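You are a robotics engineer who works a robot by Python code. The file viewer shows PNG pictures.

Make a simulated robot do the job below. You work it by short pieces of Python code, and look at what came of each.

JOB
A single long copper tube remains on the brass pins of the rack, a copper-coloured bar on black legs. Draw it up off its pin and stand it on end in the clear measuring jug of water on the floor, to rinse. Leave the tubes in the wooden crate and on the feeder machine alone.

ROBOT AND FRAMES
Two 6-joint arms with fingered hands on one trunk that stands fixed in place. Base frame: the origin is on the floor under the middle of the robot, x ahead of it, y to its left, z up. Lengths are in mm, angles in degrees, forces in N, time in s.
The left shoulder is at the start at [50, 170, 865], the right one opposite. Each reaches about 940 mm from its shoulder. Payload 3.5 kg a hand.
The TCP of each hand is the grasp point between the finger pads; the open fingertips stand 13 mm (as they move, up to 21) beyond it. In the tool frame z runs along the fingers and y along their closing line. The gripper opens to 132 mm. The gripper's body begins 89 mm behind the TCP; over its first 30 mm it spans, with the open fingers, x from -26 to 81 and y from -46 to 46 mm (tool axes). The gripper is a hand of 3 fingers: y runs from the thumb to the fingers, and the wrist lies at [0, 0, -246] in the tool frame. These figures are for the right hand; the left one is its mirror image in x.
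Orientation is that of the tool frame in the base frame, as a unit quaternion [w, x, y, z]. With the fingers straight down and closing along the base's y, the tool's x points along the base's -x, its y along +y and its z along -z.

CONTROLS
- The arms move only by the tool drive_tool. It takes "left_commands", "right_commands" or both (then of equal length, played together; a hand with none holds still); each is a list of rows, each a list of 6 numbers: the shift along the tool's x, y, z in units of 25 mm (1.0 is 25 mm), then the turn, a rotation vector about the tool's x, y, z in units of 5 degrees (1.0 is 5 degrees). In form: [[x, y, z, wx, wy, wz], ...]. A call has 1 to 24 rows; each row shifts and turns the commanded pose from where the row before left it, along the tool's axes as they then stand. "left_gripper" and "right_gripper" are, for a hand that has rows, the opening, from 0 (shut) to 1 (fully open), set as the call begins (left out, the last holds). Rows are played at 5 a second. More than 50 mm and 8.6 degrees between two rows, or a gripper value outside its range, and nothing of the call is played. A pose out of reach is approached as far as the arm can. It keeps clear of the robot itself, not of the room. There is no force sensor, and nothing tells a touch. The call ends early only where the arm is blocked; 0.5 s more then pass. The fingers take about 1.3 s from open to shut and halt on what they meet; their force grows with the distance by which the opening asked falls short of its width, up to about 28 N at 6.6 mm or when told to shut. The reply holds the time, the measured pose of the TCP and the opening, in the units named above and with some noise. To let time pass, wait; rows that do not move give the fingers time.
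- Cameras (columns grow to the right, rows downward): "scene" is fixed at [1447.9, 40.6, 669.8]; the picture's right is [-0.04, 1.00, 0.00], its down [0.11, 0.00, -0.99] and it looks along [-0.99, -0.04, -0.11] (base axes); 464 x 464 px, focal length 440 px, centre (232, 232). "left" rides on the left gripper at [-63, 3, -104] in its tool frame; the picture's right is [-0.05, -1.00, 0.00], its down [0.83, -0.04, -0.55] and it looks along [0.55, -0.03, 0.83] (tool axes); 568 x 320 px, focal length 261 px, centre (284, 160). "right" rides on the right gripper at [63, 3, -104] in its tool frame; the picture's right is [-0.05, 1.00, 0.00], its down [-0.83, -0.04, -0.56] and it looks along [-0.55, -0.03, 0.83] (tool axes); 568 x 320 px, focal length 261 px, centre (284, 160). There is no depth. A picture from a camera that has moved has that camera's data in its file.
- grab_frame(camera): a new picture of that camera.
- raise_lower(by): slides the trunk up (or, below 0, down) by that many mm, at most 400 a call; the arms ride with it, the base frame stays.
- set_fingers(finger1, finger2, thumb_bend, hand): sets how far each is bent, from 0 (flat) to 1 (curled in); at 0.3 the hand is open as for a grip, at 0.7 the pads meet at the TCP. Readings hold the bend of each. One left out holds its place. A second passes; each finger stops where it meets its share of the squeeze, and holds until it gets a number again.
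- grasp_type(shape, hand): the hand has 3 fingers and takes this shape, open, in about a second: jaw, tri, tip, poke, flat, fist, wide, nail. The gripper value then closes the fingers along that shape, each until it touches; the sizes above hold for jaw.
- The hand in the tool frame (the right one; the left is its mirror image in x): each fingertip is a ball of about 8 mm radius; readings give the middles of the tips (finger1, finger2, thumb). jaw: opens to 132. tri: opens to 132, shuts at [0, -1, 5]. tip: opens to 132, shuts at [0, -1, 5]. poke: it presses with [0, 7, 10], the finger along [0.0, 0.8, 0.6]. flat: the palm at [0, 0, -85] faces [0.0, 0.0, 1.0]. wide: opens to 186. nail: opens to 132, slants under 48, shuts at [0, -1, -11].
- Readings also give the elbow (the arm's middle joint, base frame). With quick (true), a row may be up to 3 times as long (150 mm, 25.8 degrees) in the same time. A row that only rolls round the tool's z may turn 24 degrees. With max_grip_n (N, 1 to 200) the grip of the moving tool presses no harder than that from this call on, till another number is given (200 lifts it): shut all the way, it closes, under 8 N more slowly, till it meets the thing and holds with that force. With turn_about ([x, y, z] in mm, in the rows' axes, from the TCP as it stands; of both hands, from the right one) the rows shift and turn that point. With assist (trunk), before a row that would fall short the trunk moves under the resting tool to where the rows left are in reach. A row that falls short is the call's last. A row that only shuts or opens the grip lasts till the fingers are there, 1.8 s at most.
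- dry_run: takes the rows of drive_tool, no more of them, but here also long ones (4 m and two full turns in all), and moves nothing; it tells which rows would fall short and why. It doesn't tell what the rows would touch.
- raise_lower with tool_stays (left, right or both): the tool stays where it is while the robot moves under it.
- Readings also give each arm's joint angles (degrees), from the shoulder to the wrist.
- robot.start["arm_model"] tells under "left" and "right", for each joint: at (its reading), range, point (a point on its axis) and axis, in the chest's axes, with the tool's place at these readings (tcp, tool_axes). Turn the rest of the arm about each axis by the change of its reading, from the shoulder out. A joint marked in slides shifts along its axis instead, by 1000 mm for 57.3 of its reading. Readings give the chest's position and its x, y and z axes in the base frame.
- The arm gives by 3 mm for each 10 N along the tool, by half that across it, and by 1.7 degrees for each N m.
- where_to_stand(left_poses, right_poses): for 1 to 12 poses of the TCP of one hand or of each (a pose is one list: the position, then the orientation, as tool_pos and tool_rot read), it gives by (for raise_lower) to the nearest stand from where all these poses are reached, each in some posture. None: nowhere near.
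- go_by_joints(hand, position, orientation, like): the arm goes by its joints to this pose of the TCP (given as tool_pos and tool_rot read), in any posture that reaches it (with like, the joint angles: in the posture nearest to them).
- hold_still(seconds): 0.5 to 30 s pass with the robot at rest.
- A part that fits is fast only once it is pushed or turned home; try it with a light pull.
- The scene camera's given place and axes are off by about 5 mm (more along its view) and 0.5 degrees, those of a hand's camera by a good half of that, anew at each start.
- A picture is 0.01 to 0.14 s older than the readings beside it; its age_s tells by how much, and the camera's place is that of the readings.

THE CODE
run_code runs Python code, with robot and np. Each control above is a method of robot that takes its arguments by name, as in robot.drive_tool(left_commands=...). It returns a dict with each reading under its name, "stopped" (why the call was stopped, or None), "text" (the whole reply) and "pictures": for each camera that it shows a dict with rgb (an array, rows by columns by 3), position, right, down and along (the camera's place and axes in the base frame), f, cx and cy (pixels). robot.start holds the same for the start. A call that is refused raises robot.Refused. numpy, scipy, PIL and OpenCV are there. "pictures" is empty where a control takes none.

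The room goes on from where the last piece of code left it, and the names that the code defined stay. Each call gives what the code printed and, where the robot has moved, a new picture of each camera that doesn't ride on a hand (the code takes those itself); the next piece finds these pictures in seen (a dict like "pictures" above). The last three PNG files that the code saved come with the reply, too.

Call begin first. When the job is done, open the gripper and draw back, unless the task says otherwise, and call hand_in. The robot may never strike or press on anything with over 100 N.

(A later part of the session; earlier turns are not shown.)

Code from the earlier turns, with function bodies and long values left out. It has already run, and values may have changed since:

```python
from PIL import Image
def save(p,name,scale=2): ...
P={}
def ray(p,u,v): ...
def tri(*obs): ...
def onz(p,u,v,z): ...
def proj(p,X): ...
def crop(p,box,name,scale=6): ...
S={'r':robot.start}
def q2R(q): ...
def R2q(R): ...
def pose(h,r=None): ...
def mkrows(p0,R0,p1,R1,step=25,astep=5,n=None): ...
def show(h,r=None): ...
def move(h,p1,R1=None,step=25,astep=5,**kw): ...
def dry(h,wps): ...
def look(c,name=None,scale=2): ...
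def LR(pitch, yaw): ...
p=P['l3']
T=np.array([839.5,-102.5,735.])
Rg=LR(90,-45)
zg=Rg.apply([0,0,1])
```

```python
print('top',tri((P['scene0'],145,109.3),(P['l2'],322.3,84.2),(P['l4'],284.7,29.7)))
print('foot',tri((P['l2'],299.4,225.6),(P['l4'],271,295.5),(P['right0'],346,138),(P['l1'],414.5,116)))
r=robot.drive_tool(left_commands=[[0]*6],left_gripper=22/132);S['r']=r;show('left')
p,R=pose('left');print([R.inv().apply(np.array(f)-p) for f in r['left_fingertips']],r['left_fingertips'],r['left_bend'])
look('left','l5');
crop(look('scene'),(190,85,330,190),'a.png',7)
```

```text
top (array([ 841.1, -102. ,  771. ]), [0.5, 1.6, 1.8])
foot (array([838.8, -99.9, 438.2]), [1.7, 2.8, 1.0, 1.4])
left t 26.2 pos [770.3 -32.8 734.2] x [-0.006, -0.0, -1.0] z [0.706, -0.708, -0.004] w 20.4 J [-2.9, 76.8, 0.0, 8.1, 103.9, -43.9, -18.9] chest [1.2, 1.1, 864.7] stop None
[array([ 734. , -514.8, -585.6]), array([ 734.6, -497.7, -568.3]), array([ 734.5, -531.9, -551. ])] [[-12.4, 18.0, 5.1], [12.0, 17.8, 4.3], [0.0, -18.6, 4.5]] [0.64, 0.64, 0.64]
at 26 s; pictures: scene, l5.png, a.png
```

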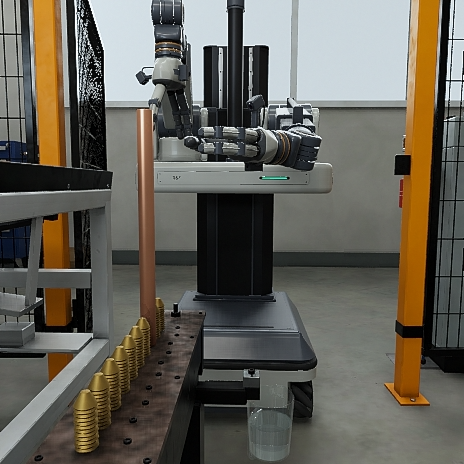

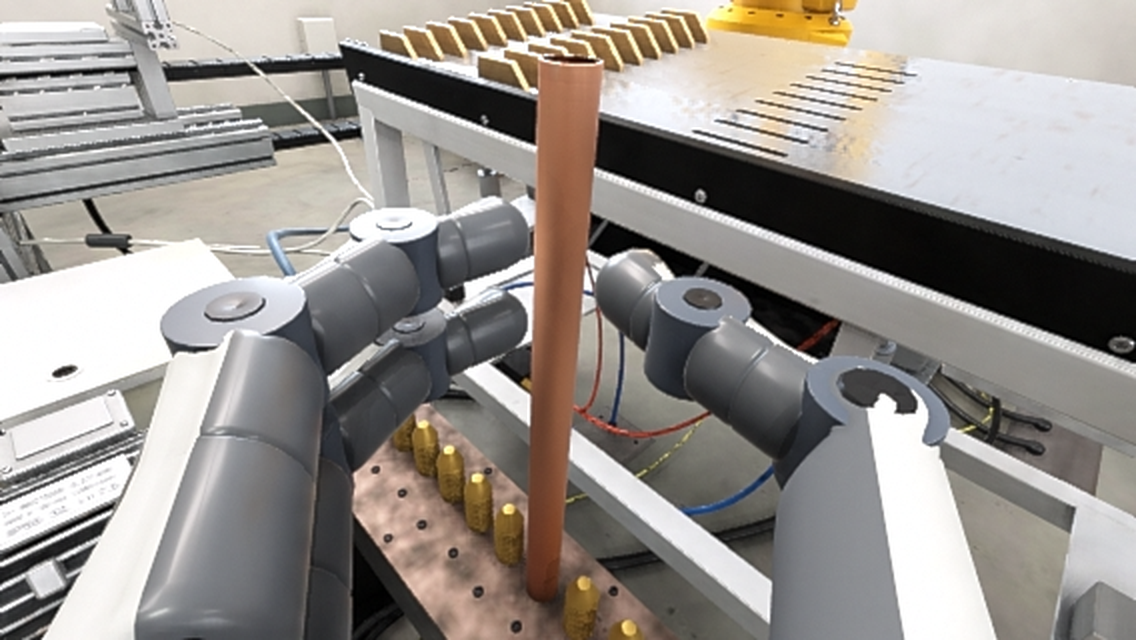

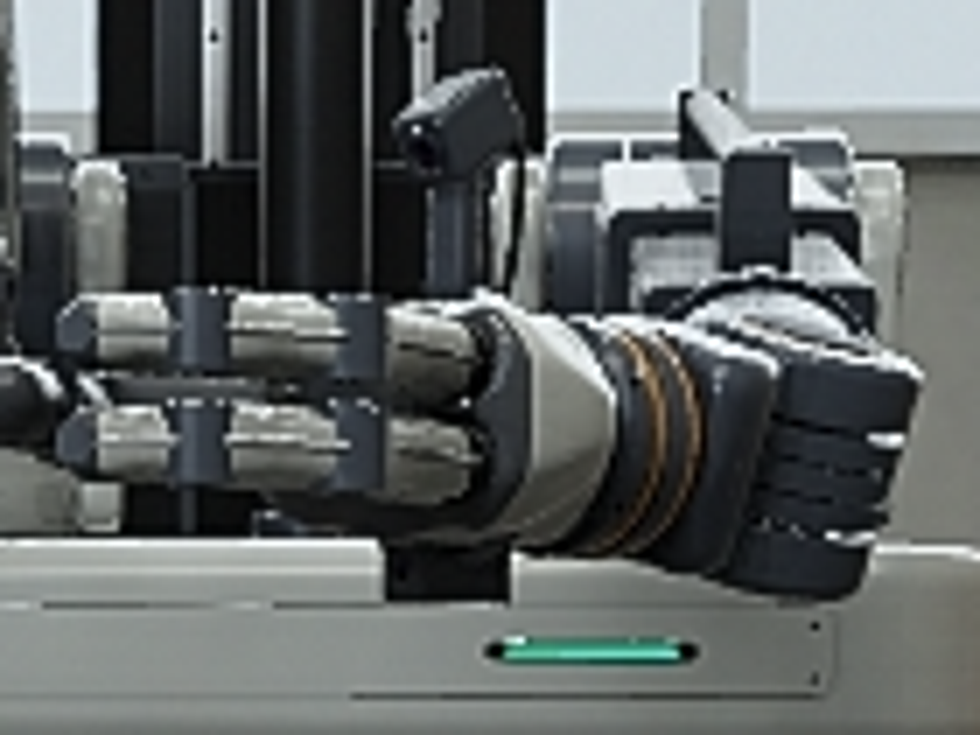

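```python
from PIL import ImageDraw
def overlay(p,pts,name,scale=3,box=None):
    im=Image.fromarray(np.asarray(p['rgb']).astype('uint8'))
    box=box or (0,0,im.width,im.height)
    im=im.crop(box);im=im.resize((im.width*scale,im.height*scale),Image.BICUBIC);d=ImageDraw.Draw(im)
    for X,rad in pts:
        u,v=proj(p,X);z=(np.array(X)-p['position'])@p['along'];rr=max(2,rad*p['f']/z*scale)
        u=(u-box[0])*scale;v=(v-box[1])*scale
        d.ellipse([u-rr,v-rr,u+rr,v+rr],outline=(0,255,0))
    im.save(name)
p,R=pose('left')
tips=[p+R.apply(f) for f in S['r']['left_fingertips']]
overlay(P['l5'],[(t,8) for t in tips],'a.png',5,(180,70,400,210))
T=np.array([840.5,-101.8,735.])
move('left',T-45*zg,Rg,left_gripper=0.55,step=12)
look('left','l6');
```

```text
left t 27.6 pos [807.9 -68.8 735.3] x [0.004, -0.0, -1.0] z [0.709, -0.705, 0.003] w 72.4 J [-6.5, 77.6, 0.0, 10.3, 105.5, -39.9, -19.9] chest [1.3, 1.0, 864.7] stop None
at 28 s; pictures: scene, a.png, l6.png
```

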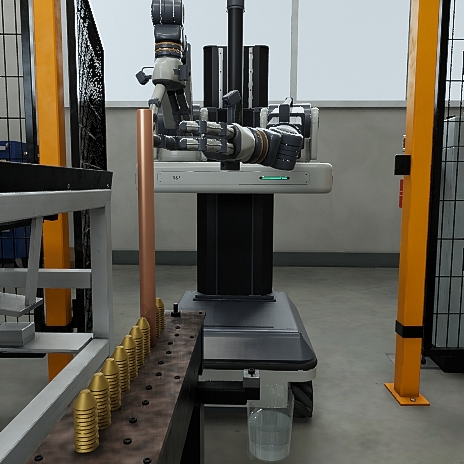

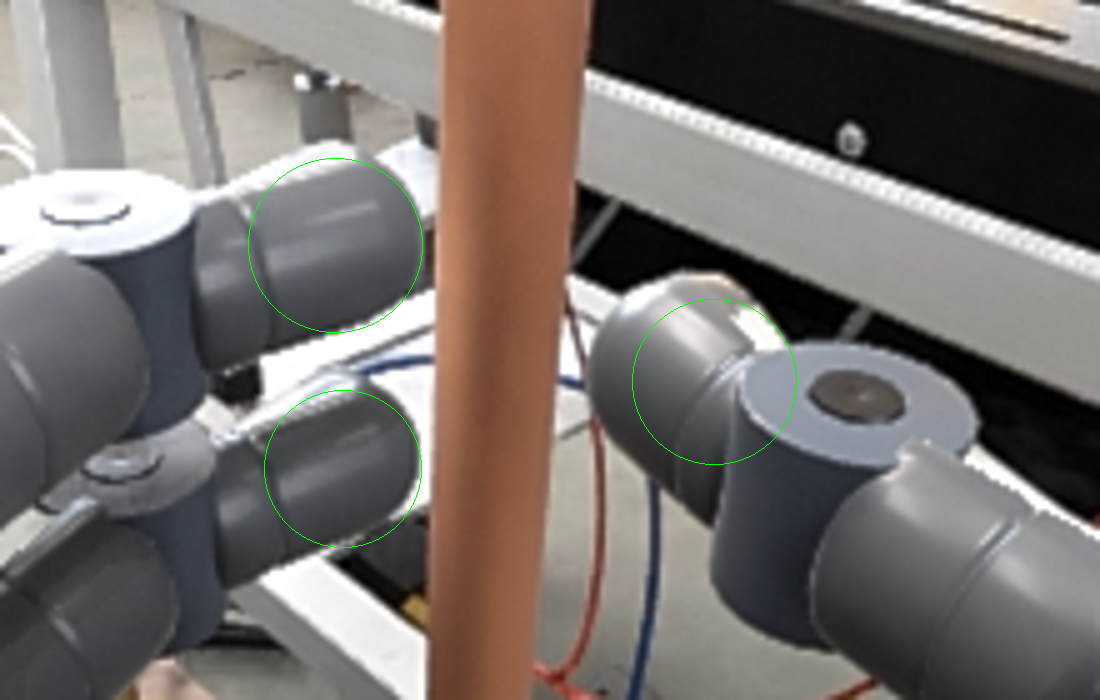

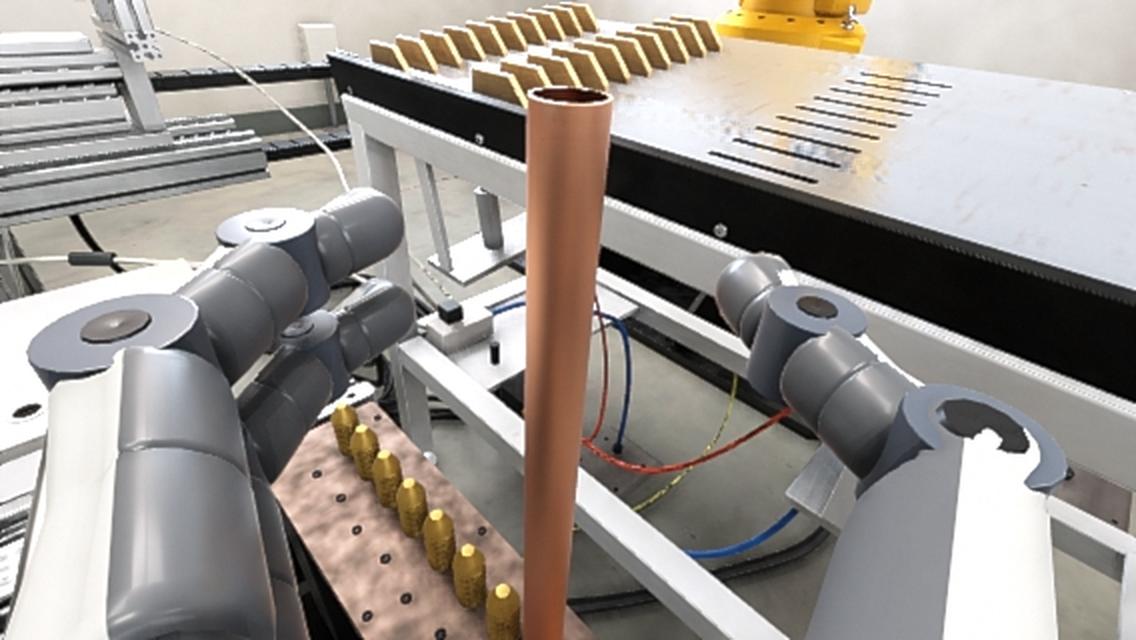

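```python
print('top',tri((P['l2'],322.3,84.2),(P['l4'],284.8,29.7),(P['l6'],285.2,48.2)))
print('top',tri((P['scene0'],145,109.3),(P['l2'],322.3,84.2),(P['l4'],284.8,29.7),(P['l6'],285.2,48.2)))
move('left',T-3.5*zg,Rg,step=8)
S['r']=robot.drive_tool(left_commands=[[0]*6],left_gripper=38/132);show('left')
look('left','l7');
ps=look('scene');p,R=pose('left')
tips=[p+R.apply(f) for f in S['r']['left_fingertips']]
overlay(ps,[(t,8) for t in tips]+[(T,11)],'a.png',10,(115,90,205,165))
```

```text
top (array([838.4, -99.6, 771.8]), [1.0, 1.9, 1.1])
top (array([ 840.7, -102.2,  770.9]), [0.3, 1.2, 2.2, 0.9])
left t 29.2 pos [837.9 -99.3 735.6] x [0.006, 0.0, -1.0] z [0.711, -0.704, 0.004] w 72.4 J [-8.9, 78.3, 0.0, 12.2, 106.0, -37.4, -19.9] chest [1.2, 1.0, 864.8] stop None
left t 30.6 pos [838.  -99.5 735.8] x [0.002, 0.001, -1.0] z [0.709, -0.705, 0.001] w 36.6 J [-9.0, 78.3, 0.0, 12.2, 106.0, -37.4, -19.9] chest [1.2, 1.0, 864.7] stop None
at 31 s; pictures: scene, l7.png, a.png
```

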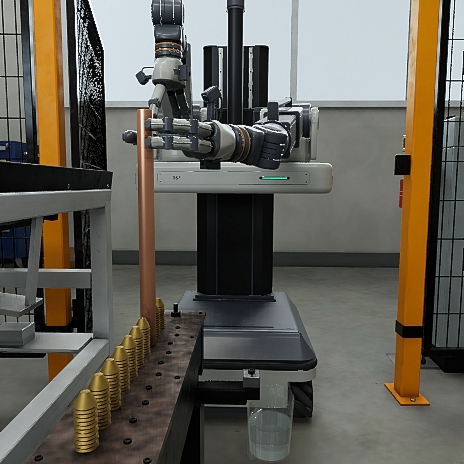

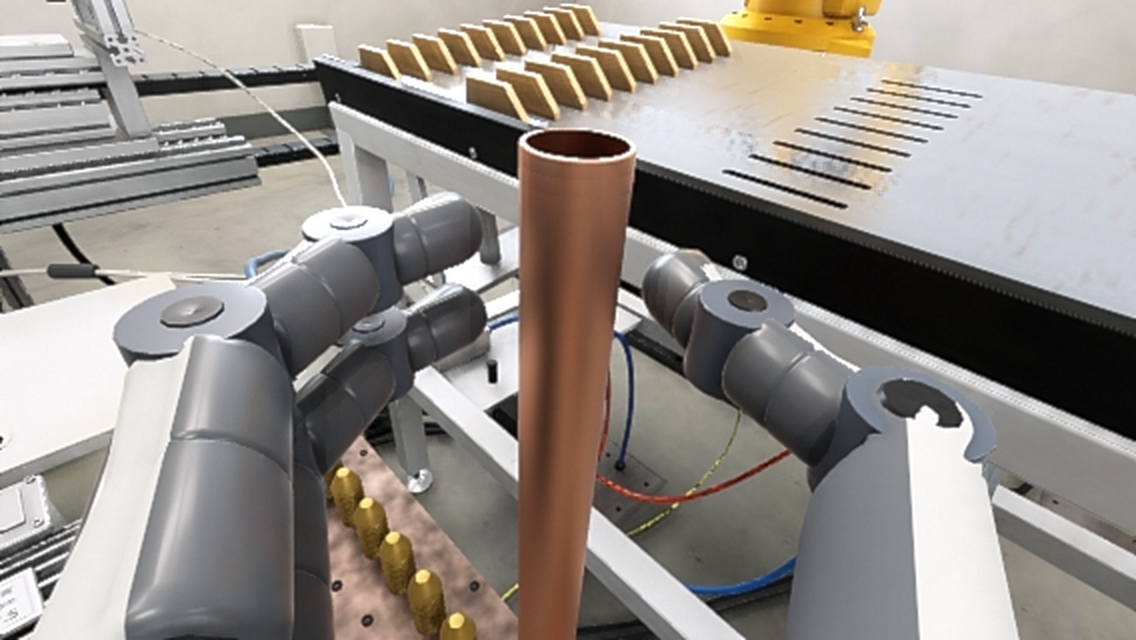

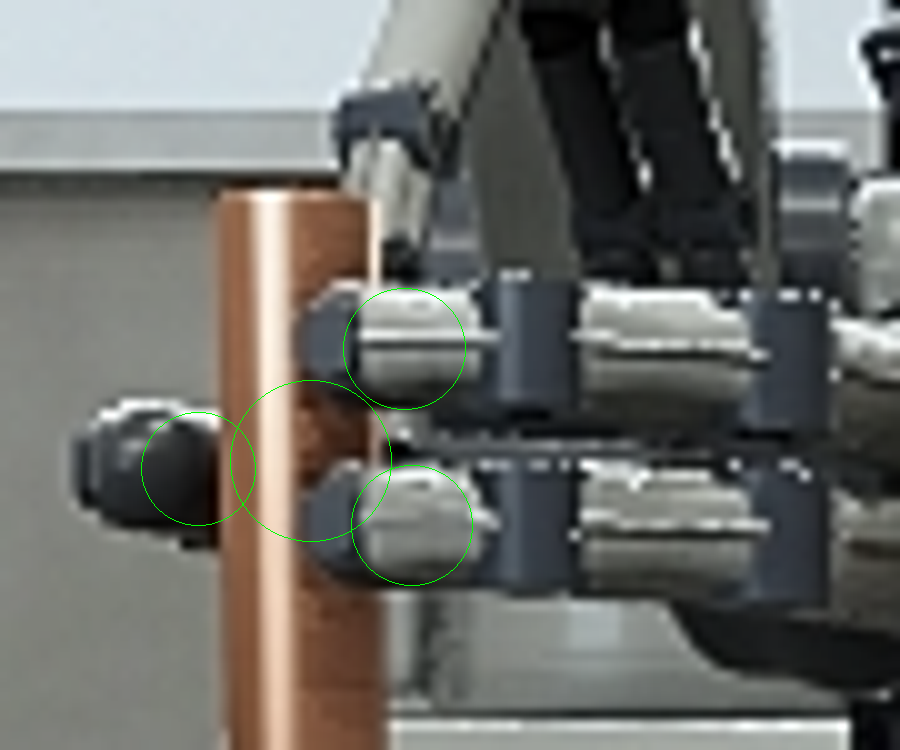

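```python
r=robot.drive_tool(left_commands=[[0,0,-5/25,0,0,0],[0]*6]);S['r']=r;show('left')
r=robot.drive_tool(left_commands=[[0]*6],left_gripper=0,max_grip_n=20);S['r']=r;show('left')
print(r['left_fingertips'],r['left_bend'])
look('left','l8');
ps=look('scene');crop(ps,(115,90,205,165),'a.png',10)
```

```text
left t 31.8 pos [833.5 -97.2 734.8] x [0.001, -0.001, -1.0] z [0.706, -0.708, 0.001] w 37.3 J [-8.5, 78.3, 0.0, 12.0, 105.5, -38.2, -19.4] chest [1.3, 1.0, 864.7] stop None
left t 33.2 pos [833.4 -97.4 734.8] x [0.003, -0.001, -1.0] z [0.706, -0.708, 0.003] w 17.4 J [-8.6, 78.3, 0.0, 12.0, 105.5, -38.2, -19.5] chest [1.2, 1.0, 864.8] stop None
[[-11.5, 14.2, 4.4], [12.3, 14.3, 5.0], [-0.1, -18.4, 3.0]] [0.67, 0.67, 0.64]
at 33 s; pictures: scene, l8.png, a.png
```

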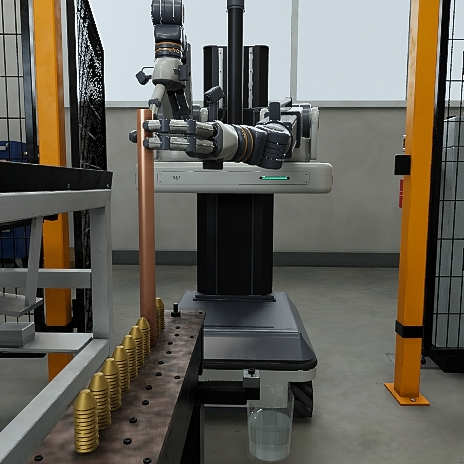

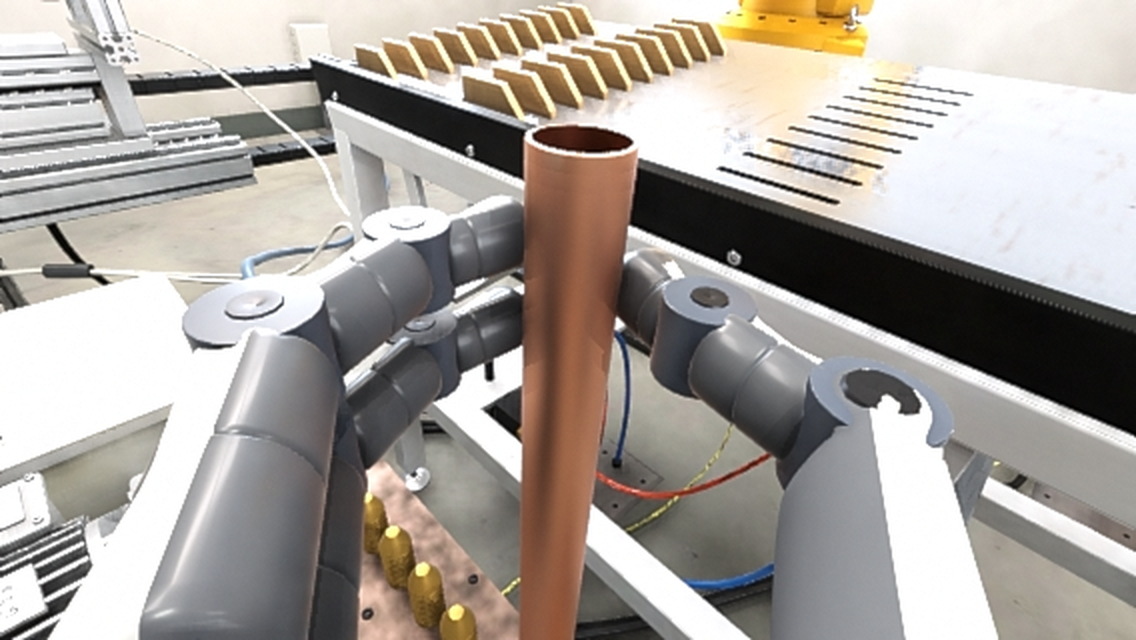

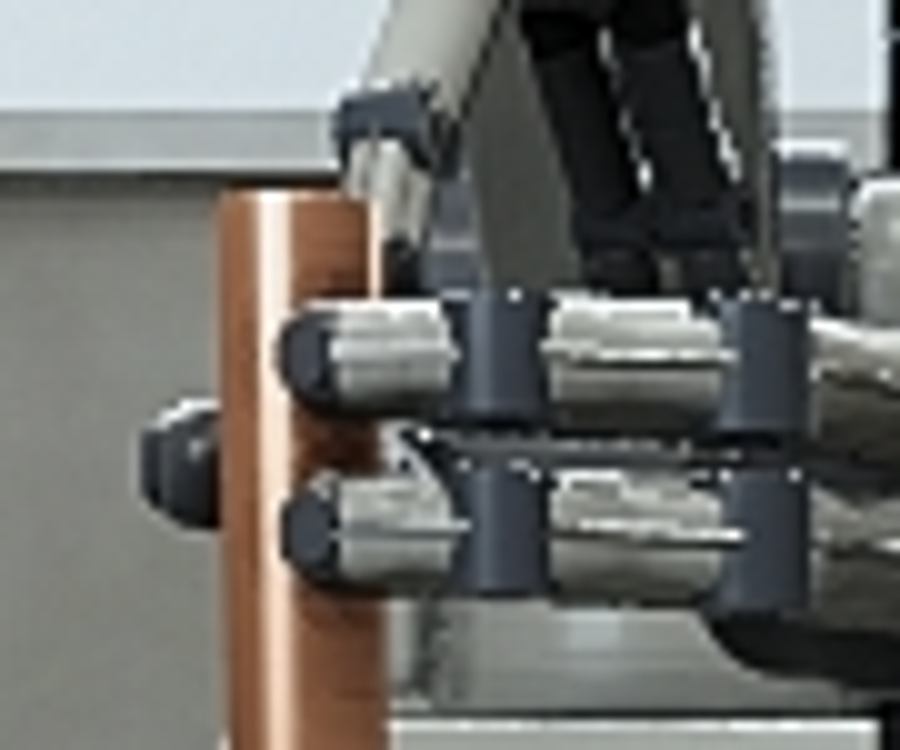

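```python
print('grip z',pose('left')[0])
r=robot.drive_tool(left_commands=[[-4/25,0,0,0,0,0]]*5+[[0]*6]);S['r']=r;show('left')
print(r['left_fingertips'],r['left_bend'])
look('left','l9');
ps=look('scene');crop(ps,(110,260,220,400),'a.png',6)
```

```text
grip z [833.4 -97.4 734.8]
left t 34.6 pos [834.  -96.8 755.9] x [0.004, 0.002, -1.0] z [0.706, -0.708, 0.002] w 18.1 J [-8.6, 80.1, 0.0, 11.8, 103.2, -37.7, -16.6] chest [1.4, 1.0, 864.8] stop None
[[-11.5, 14.2, 4.4], [12.3, 14.3, 5.0], [-0.8, -17.3, 3.0]] [0.67, 0.67, 0.64]
at 35 s; pictures: scene, l9.png, a.png
```

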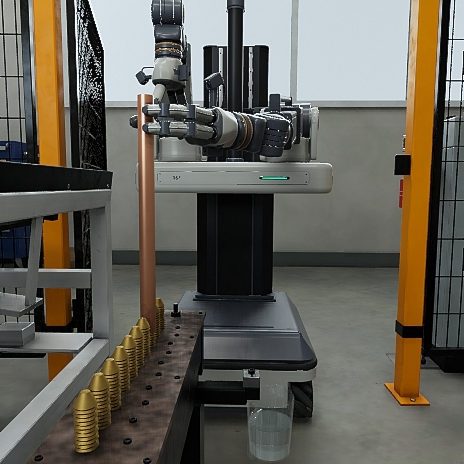

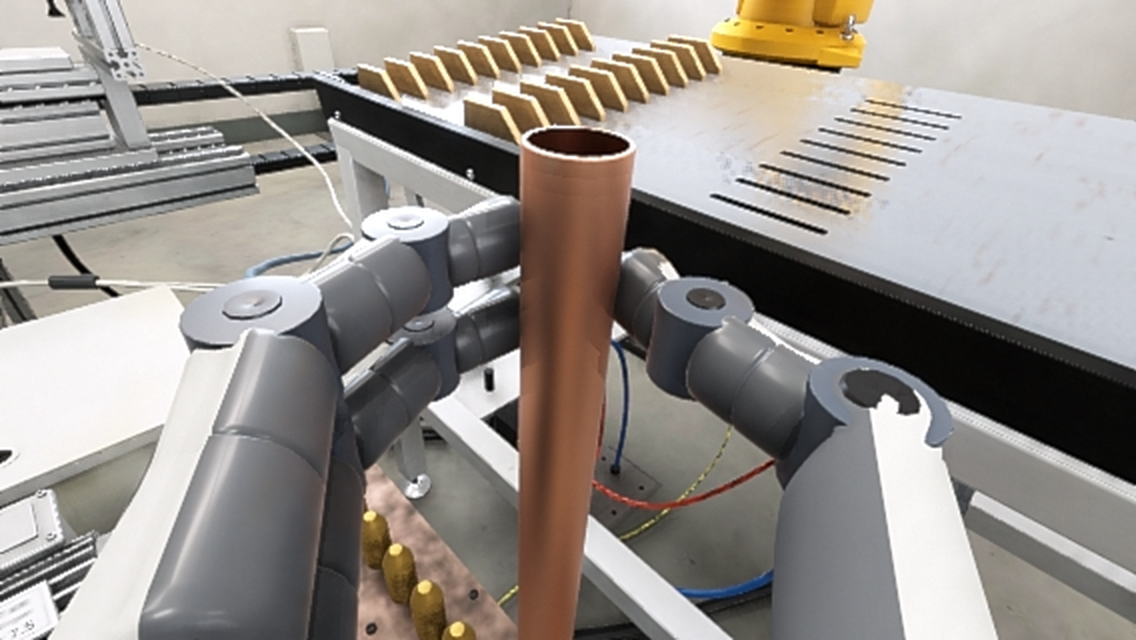

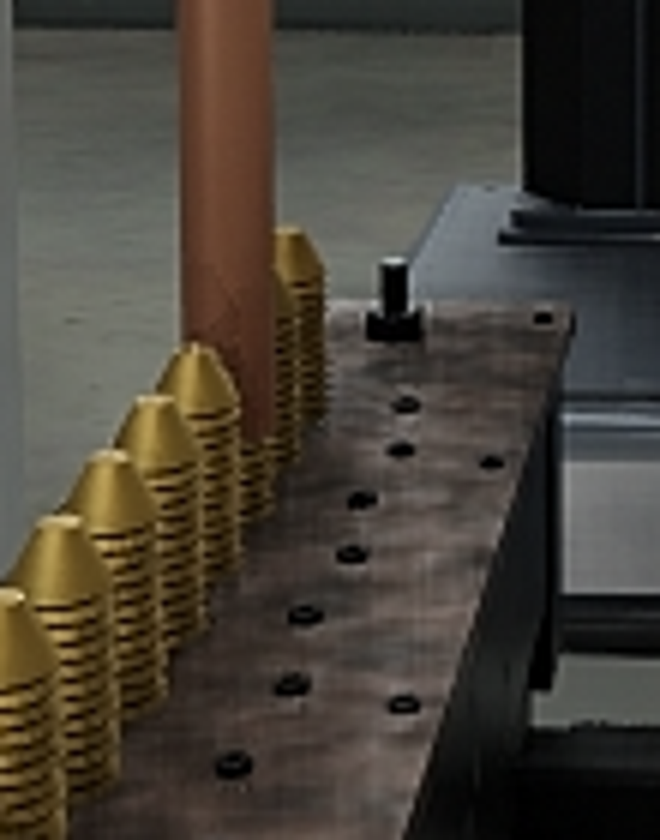

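```python
r=robot.drive_tool(left_commands=[[-5/25,0,0,0,0,0]]*10+[[-8/25,0,0,0,0,0]]*5+[[0]*6]);S['r']=r;show('left')
print(r['left_fingertips'],r['left_bend'])
look('left','l10');
ps=look('scene');P['s10']=ps;crop(ps,(100,0,220,360),'a.png',3)
```

```text
left t 38.0 pos [835.  -95.4 843.9] x [0.002, 0.001, -1.0] z [0.705, -0.709, 0.001] w 18.1 J [-8.5, 88.2, 0.0, 11.3, 92.6, -36.7, -3.3] chest [1.4, 1.0, 864.7] stop None
[[-11.5, 14.2, 4.4], [12.3, 14.3, 5.0], [-0.8, -17.3, 3.0]] [0.67, 0.67, 0.64]
at 38 s; pictures: scene, l10.png, a.png
```

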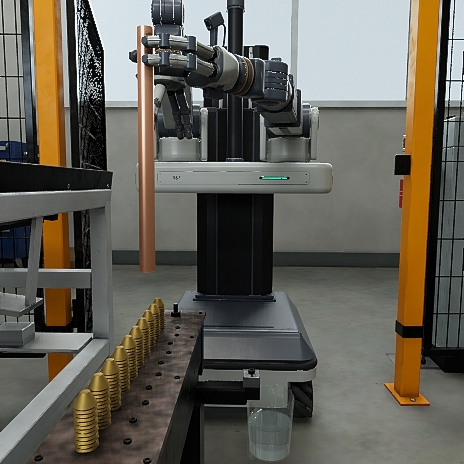

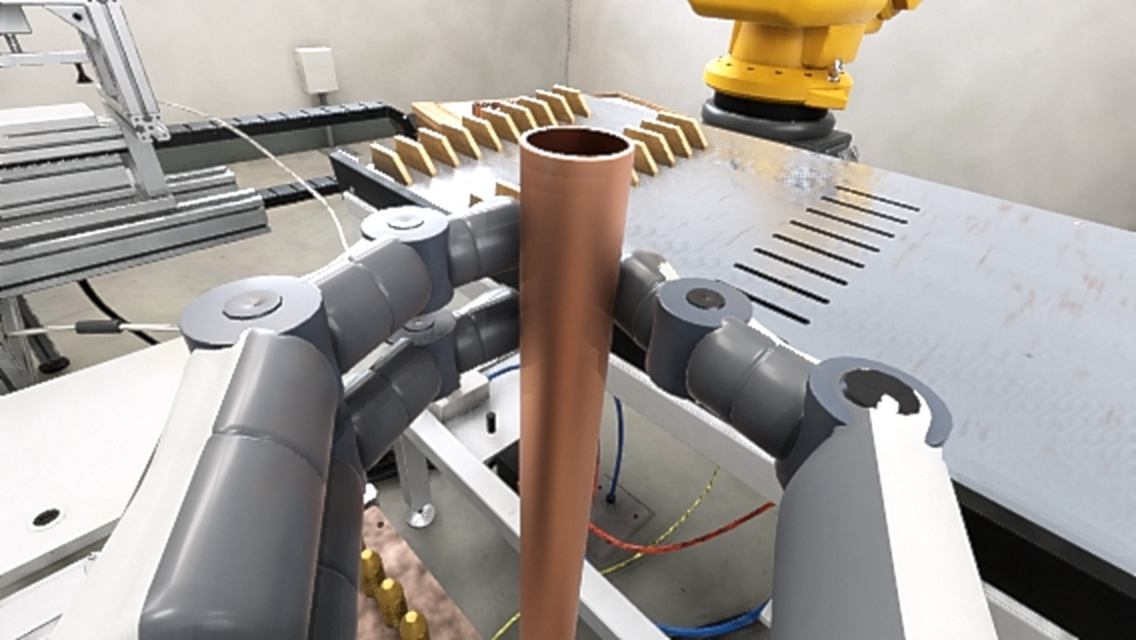

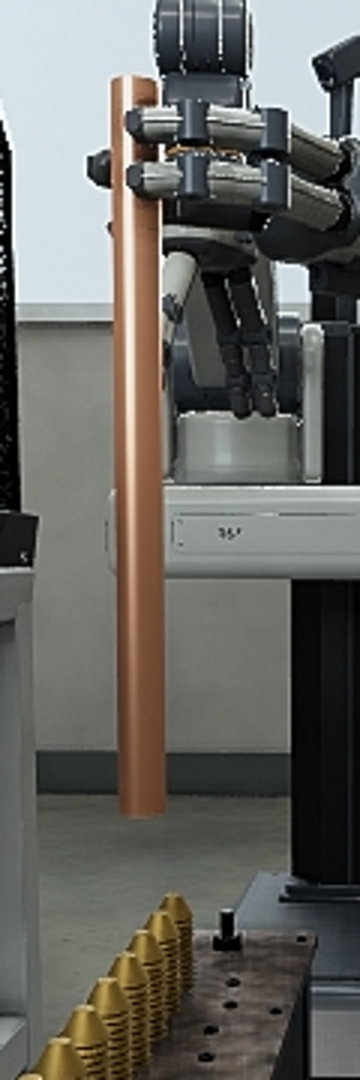

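```python
Rj=LR(90,-80)
dry('left',[([560,130,840],Rj),([540,130,540],Rj),([390,100,540],Rj)])
move('left',[560,130,840],Rj,step=16,astep=2)
look('left','l11');look('right','r11');
```

```text
every row is in reach
left fingertips at the last pose, as now bent (base frame): [[402.0, 94.0, 554.0], [402.0, 94.0, 530.0], [371.0, 90.0, 542.0]]
left t 43.2 pos [556.4 129.  840.3] x [-0.002, -0.004, -1.0] z [0.181, -0.983, 0.004] w 18.1 J [23.5, 87.1, 0.0, 4.8, 89.6, -103.1, -2.8] chest [1.2, 1.3, 864.7] stop None
at 43 s; pictures: scene, l11.png, r11.png
```

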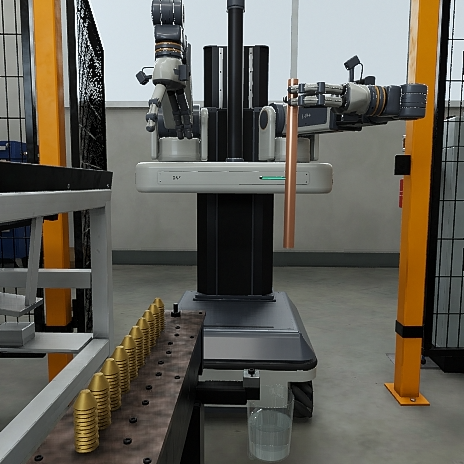

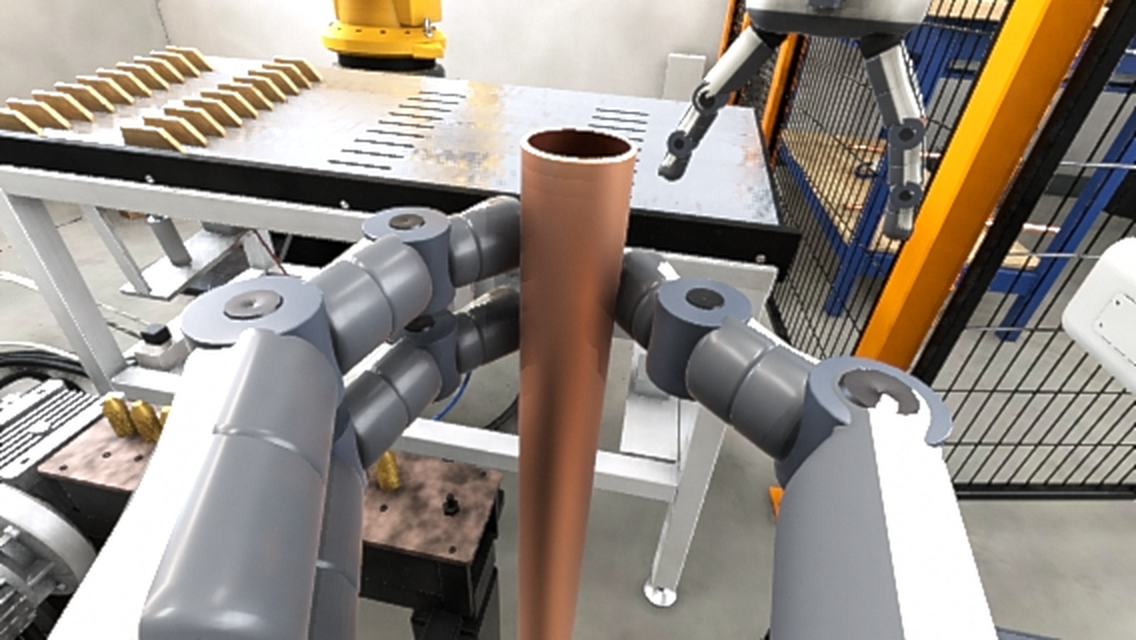

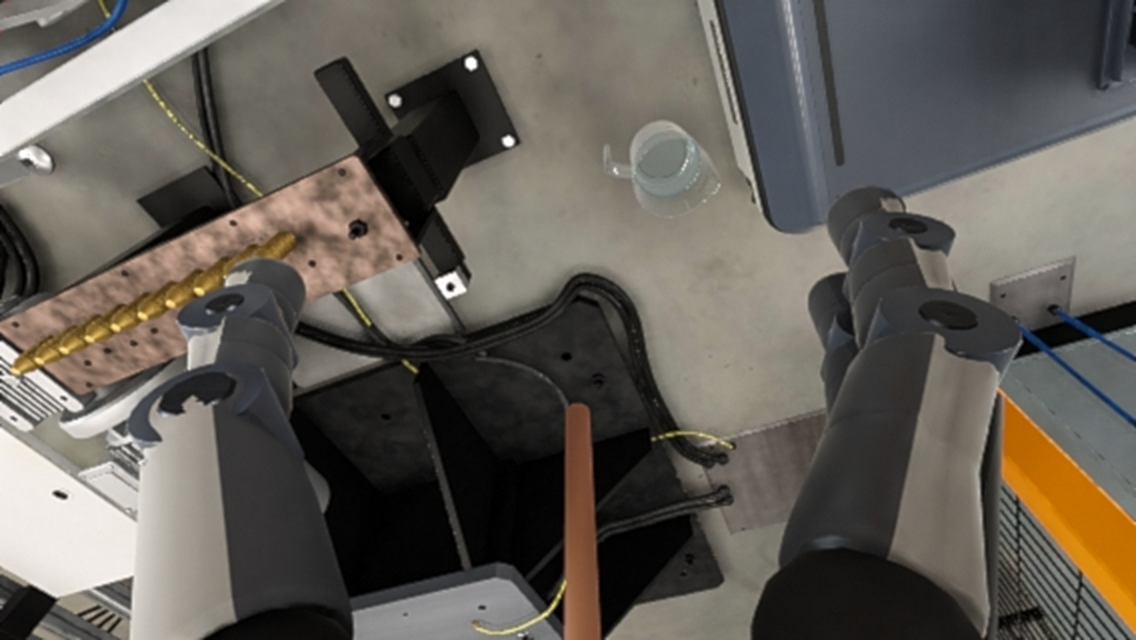

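```python
move('left',[520,125,545],Rj,step=14,astep=2)
move('left',[390,100,545],Rj,step=10,astep=2)
S['r']=robot.hold_still(seconds=0.5);show('left')
look('left','l12');look('right','r12');P['s12']=look('scene');crop(P['s12'],(220,200,330,464),'a.png',4)
```

```text
left t 48.0 pos [520.9 124.1 544.6] x [-0.001, 0.001, -1.0] z [0.172, -0.985, -0.001] w 18.1 J [24.8, 55.9, 0.0, 8.5, 81.5, -102.2, -34.9] chest [1.1, 1.3, 864.7] stop None
left t 51.1 pos [389.7  99.9 544.4] x [-0.001, 0.001, -1.0] z [0.172, -0.985, -0.001] w 17.8 J [30.2, 47.2, 0.0, 2.7, 75.9, -104.6, -44.6] chest [1.0, 1.3, 864.7] stop None
left t 51.6 pos [390.1 100.  544.4] x [-0.004, 0.002, -1.0] z [0.173, -0.985, -0.002] w 17.8 J [30.1, 47.2, 0.0, 2.8, 75.9, -104.6, -44.5] chest [1.0, 1.3, 864.7] stop None
at 52 s; pictures: scene, l12.png, r12.png, a.png
```

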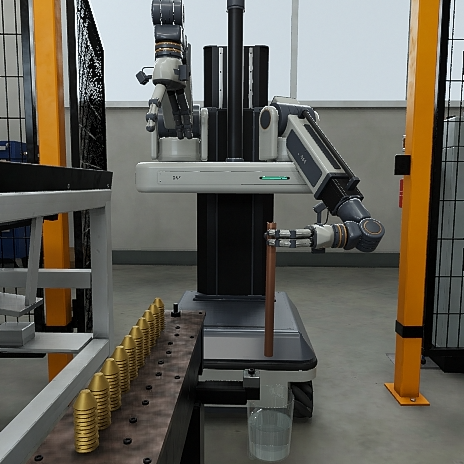

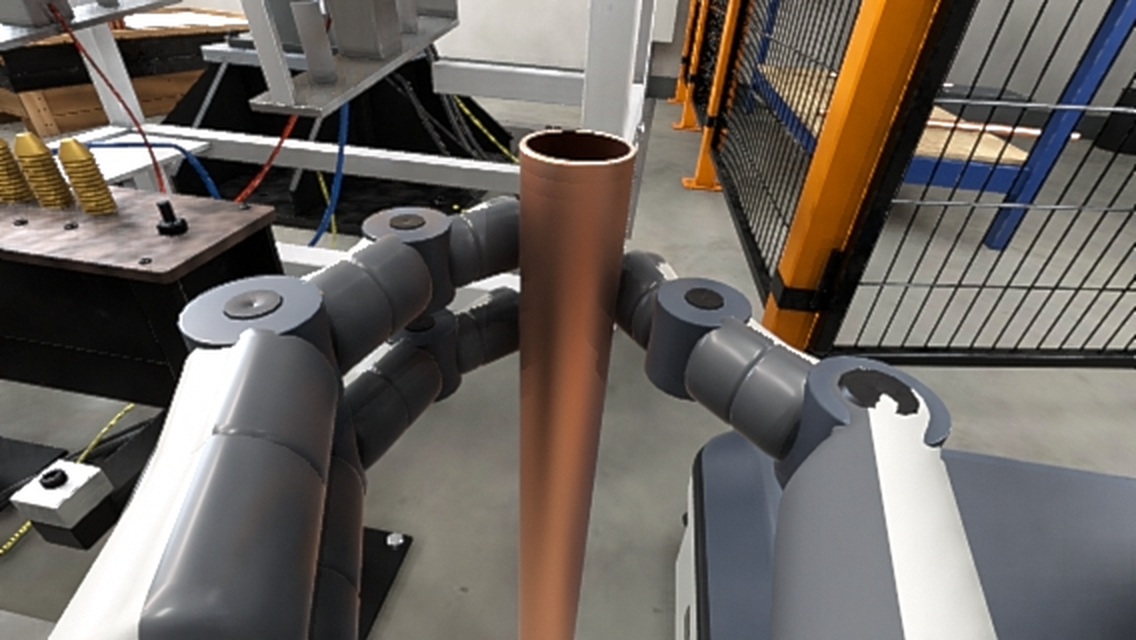

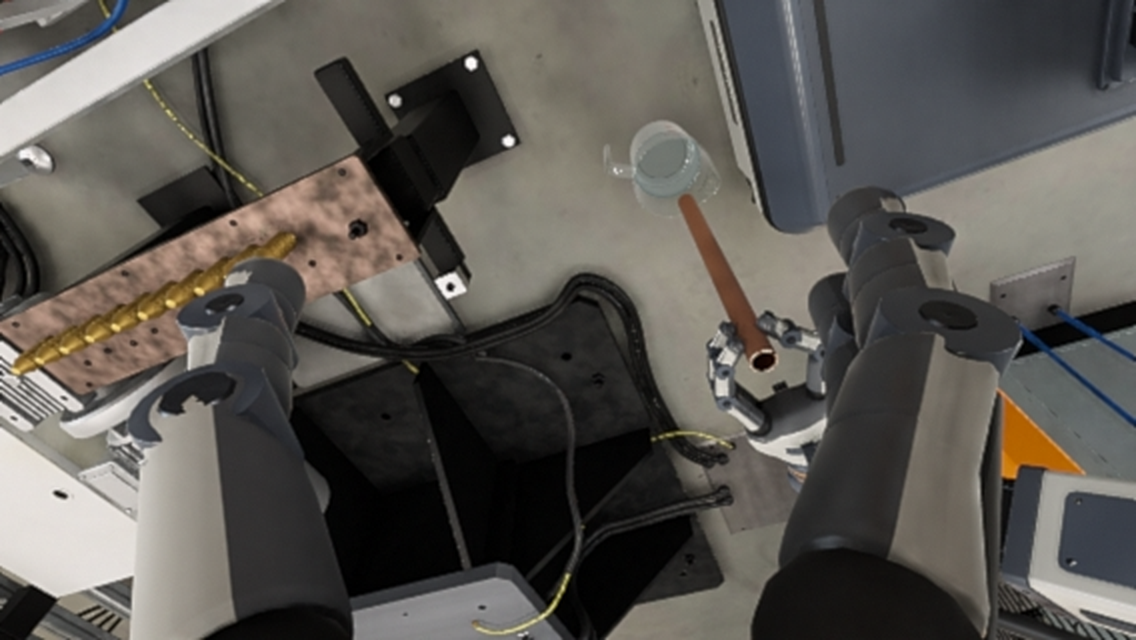

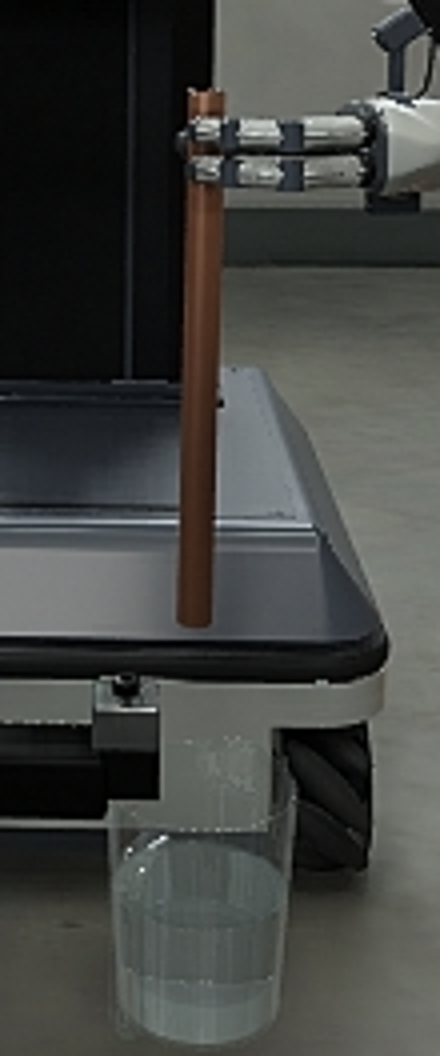

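```python
def red(p):
    a=np.asarray(p['rgb']).astype(float);return (a[...,0]-a[...,2])/(a.sum(2)+30)
def tubeline(p,A,B,hw,thr=None):
    m=red(p);pts=[]
    for v in range(int(A[1]),int(B[1])):
        uc=A[0]+(B[0]-A[0])*(v+.5-A[1])/(B[1]-A[1]);u0=int(uc-hw);u1=int(uc+hw)+1
        s=m[v,u0:u1];bg=(s[:2].mean()+s[-2:].mean())/2;t=bg+(np.percentile(s,75)-bg)*.4
        idx=np.where(s>t)[0]
        if len(idx)<3 or idx[0]==0 or idx[-1]==len(s)-1: continue
        i,j=idx[0],idx[-1]
        l=i-(s[i]-t)/(s[i]-s[i-1]);r_=j+(s[j]-t)/(s[j]-s[j+1])
        pts.append((u0+(l+r_)/2+.5,v+.5,r_-l))
    pts=np.array(pts);k=np.ones(len(pts),bool)
    for _ in range(4):
        c=np.polyfit(pts[k,1],pts[k,0],1);e=pts[:,0]-np.polyval(c,pts[:,1]);k=abs(e)<max(2*e[k].std(),.15)
    v0,v1=pts[0,1],pts[-1,1]
    n=np.cross(ray(p,np.polyval(c,v0),v0)[1],ray(p,np.polyval(c,v1),v1)[1]);n/=np.linalg.norm(n)
    return n,c,e[k].std(),k.sum(),pts[k,2].mean()
def rep(name,*a):
    n,c,sd,k,w=tubeline(P[name],*a);print(name,'n',np.round(n,4).tolist(),'lean',round(np.degrees(np.arcsin(n[2])),2),'sd',round(sd,2),k,'w',round(w,1));return n
rep('scene0',(145.3,115),(147.5,295),13)
rep('s10',(145,85),(147.5,268),13)
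ns=rep('s12',(271,252),(268.5,352),9)
nr=rep('r12',(344.5,104),(370,156),11)
for k in ('l7','l8','l9','l10','l11','l12'): nl=rep(k,(282,190),(273.5,318),28)
d=np.cross(ns,nr);d/=d[2];print('dir',np.degrees(d[:2]).round(2).tolist())
d=np.cross(ns,nl);d/=d[2];print('dir',np.degrees(d[:2]).round(2).tolist())
print('foot',tri((P['s12'],268.5,355.5),(P['r12'],343.3,101.3)),'top',tri((P['s12'],271.7,222.5),(P['r12'],382,180.3)))
```

```text
scene0 n [0.2307, -0.973, 0.0036] lean 0.21 sd 0.07 167 w 16.2
s10 n [0.2293, -0.9733, 0.0091] lean 0.52 sd 0.05 155 w 16.0
s12 n [-0.0487, -0.9988, 0.0077] lean 0.44 sd 0.08 88 w 9.7
r12 n [0.9911, 0.1329, -0.0053] lean -0.3 sd 0.05 52 w 11.3
l7 n [0.7379, 0.6748, 0.0138] lean 0.79 sd 0.36 97 w 37.6
l8 n [0.7426, 0.6696, 0.0141] lean 0.81 sd 0.28 101 w 35.3
l9 n [0.7407, 0.6716, 0.0155] lean 0.89 sd 0.32 97 w 36.3
l10 n [0.7374, 0.6754, 0.0068] lean 0.39 sd 0.18 90 w 36.8
l11 n [0.9892, 0.1463, 0.0031] lean 0.18 sd 0.06 98 w 33.2
l12 n [0.9896, 0.1436, -0.0004] lean -0.03 sd 0.07 108 w 33.3
dir [0.25, 0.43]
dir [-0.04, 0.44]
foot (array([389.4,  92.4, 247.8]), [4.5, 4.5]) top (array([390.2,  93.6, 578.6]), [0.9, 0.9])
at 52 s; pictures: none, as the robot has not moved
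```

```python
print('feeder corner',onz(P['l11'],401,116,697))
S['r']=robot.raise_lower(by=-85);show('left');show('right')
look('left','l13');look('right','r13');P['s13']=look('scene');crop(P['s13'],(220,240,330,464),'a.png',4)
```

```text
feeder corner [ 382. -299.  697.]
left t 53.3 pos [389.4 100.8 460.2] x [-0.003, 0.001, -1.0] z [0.174, -0.985, -0.001] w 17.8 J [30.3, 47.0, 0.0, 2.8, 75.7, -104.7, -44.8] chest [0.7, 0.3, 781.0] stop None
right t 53.3 pos [ 456.4 -130.9  704.7] x [-0.339, -0.941, 0.002] z [0.005, -0.004, -1.0] w 131.9 J [-5.6, 112.7, 0.0, 1.2, -0.1, -112.3, -154.6] chest [0.7, 0.3, 781.0] stop None
at 53 s; pictures: scene, l13.png, r13.png, a.png
```

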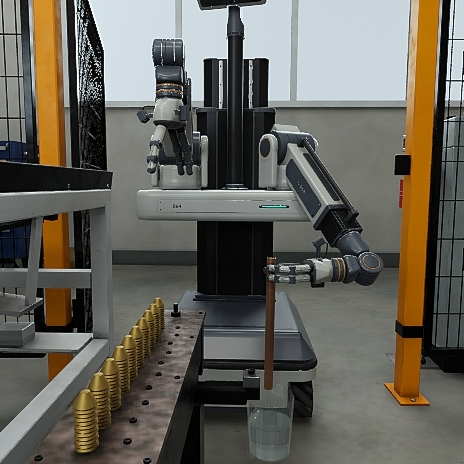

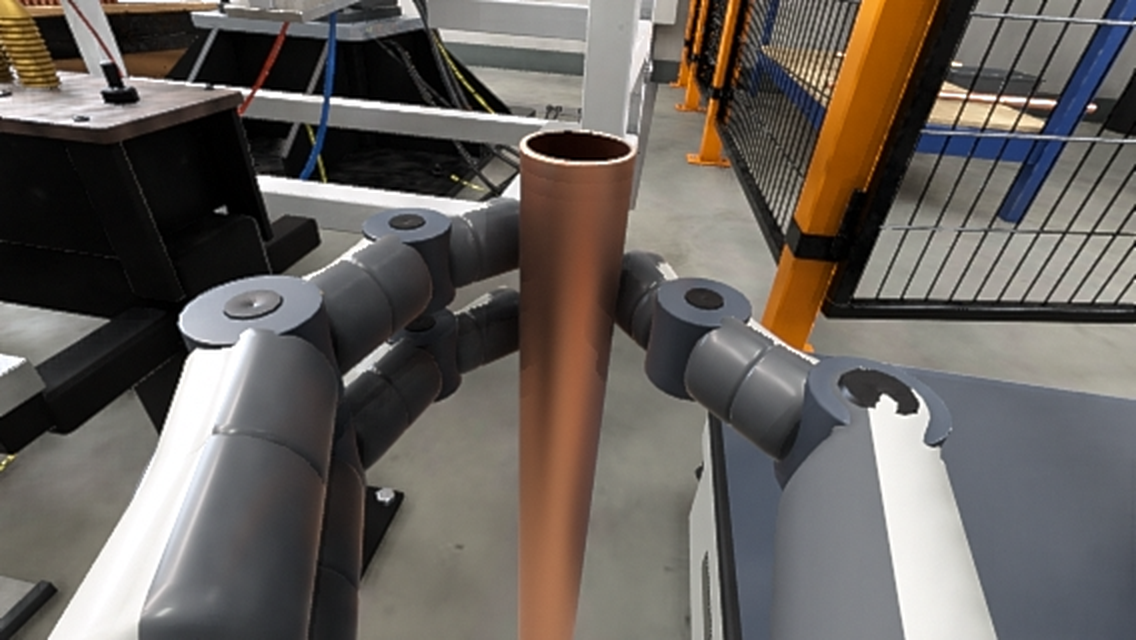

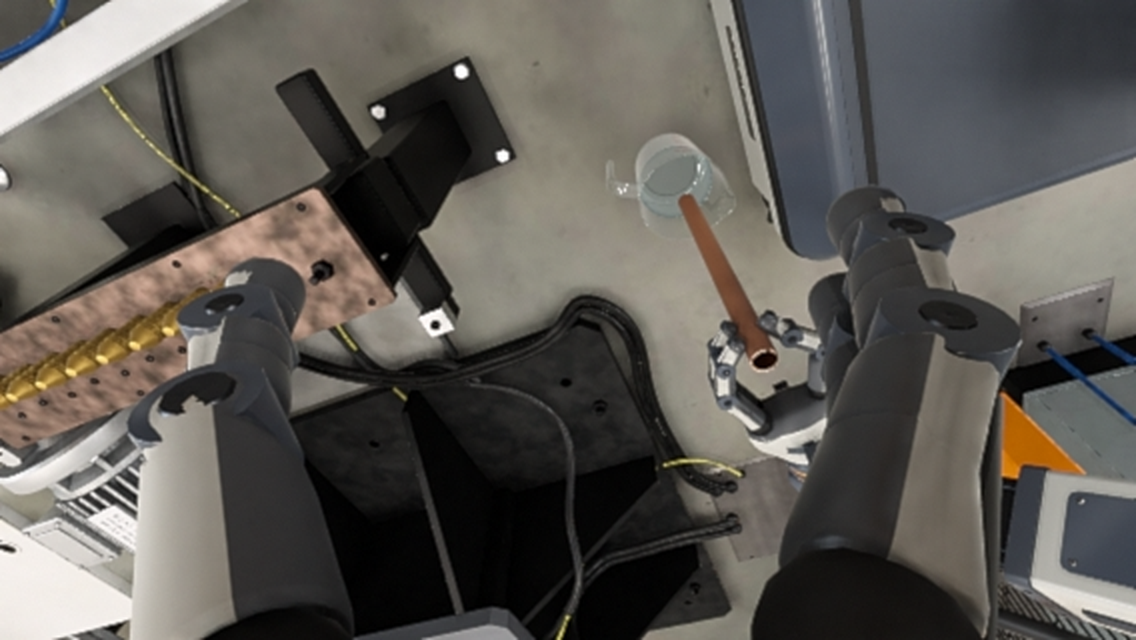

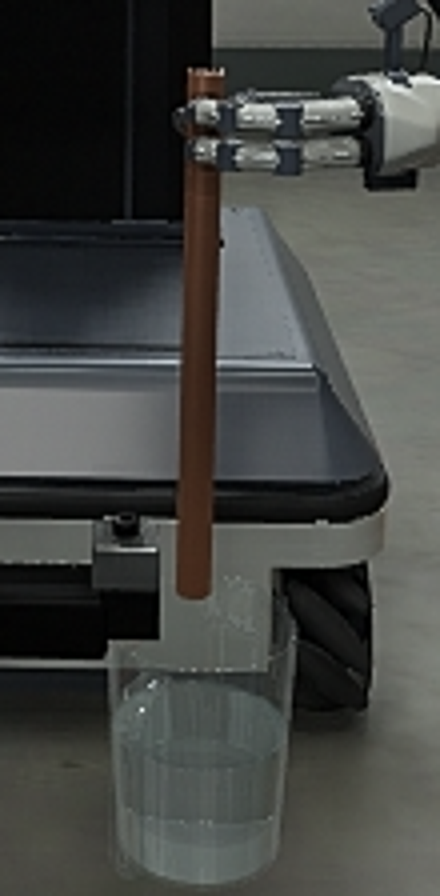

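```python
p,R=pose('left')
dp=R.inv().apply([0,3,0])/25; dr=R.inv().apply([0.3,0,0])/5
S['r']=robot.drive_tool(left_commands=[[float(v) for v in list(dp)+list(dr)],[0]*6]);show('left')
S['r']=robot.raise_lower(by=-65);show('left')
S['r']=robot.raise_lower(by=-60);show('left');show('right')
look('left','l14');look('right','r14');P['s14']=look('scene');crop(P['s14'],(220,290,330,464),'a.png',5)
p,R=pose('left')
dry('left',[(p+[0,0,-40],R),(p+[0,0,-40]-100*R.apply([0,0,1]),R),(p+[0,0,60]-100*R.apply([0,0,1]),R)]);
```

```text
left t 53.7 pos [389.3 102.6 460.9] x [-0.004, 0.004, -1.0] z [0.171, -0.985, -0.004] w 17.8 J [30.6, 47.1, 0.0, 2.9, 75.6, -104.9, -44.7] chest [0.7, 0.3, 780.9] stop None
left t 55.2 pos [389.6 104.2 395.3] x [-0.003, 0.003, -1.0] z [0.172, -0.985, -0.003] w 17.8 J [30.7, 47.3, 0.0, 2.8, 75.5, -105.0, -44.5] chest [0.8, 0.6, 713.8] stop None
left t 56.6 pos [389.6 102.2 336.5] x [-0.002, 0.002, -1.0] z [0.171, -0.985, -0.002] w 17.8 J [30.5, 47.3, 0.0, 2.8, 75.6, -104.9, -44.5] chest [0.6, 0.2, 655.3] stop None
right t 56.6 pos [ 456.8 -130.7  578.5] x [-0.339, -0.941, 0.002] z [0.005, -0.004, -1.0] w 131.9 J [-5.5, 112.8, 0.0, 1.2, -0.1, -112.5, -154.6] chest [0.6, 0.2, 655.3] stop None
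left hand would fall short: row 15, 17 (row 15: joint 5 at its end (1 is at the shoulder); short by 9.0 mm and 1.0 degrees; the last pose is in reach with the trunk moved by 100.0 mm; with assist the robot looks for a place from which the rows are in reach)
left fingertips at the last pose, as now bent (base frame): [[387.0, 199.0, 408.0], [387.0, 199.0, 384.0], [356.0, 195.0, 396.0]]
at 57 s; pictures: scene, l14.png, r14.png, a.png
```

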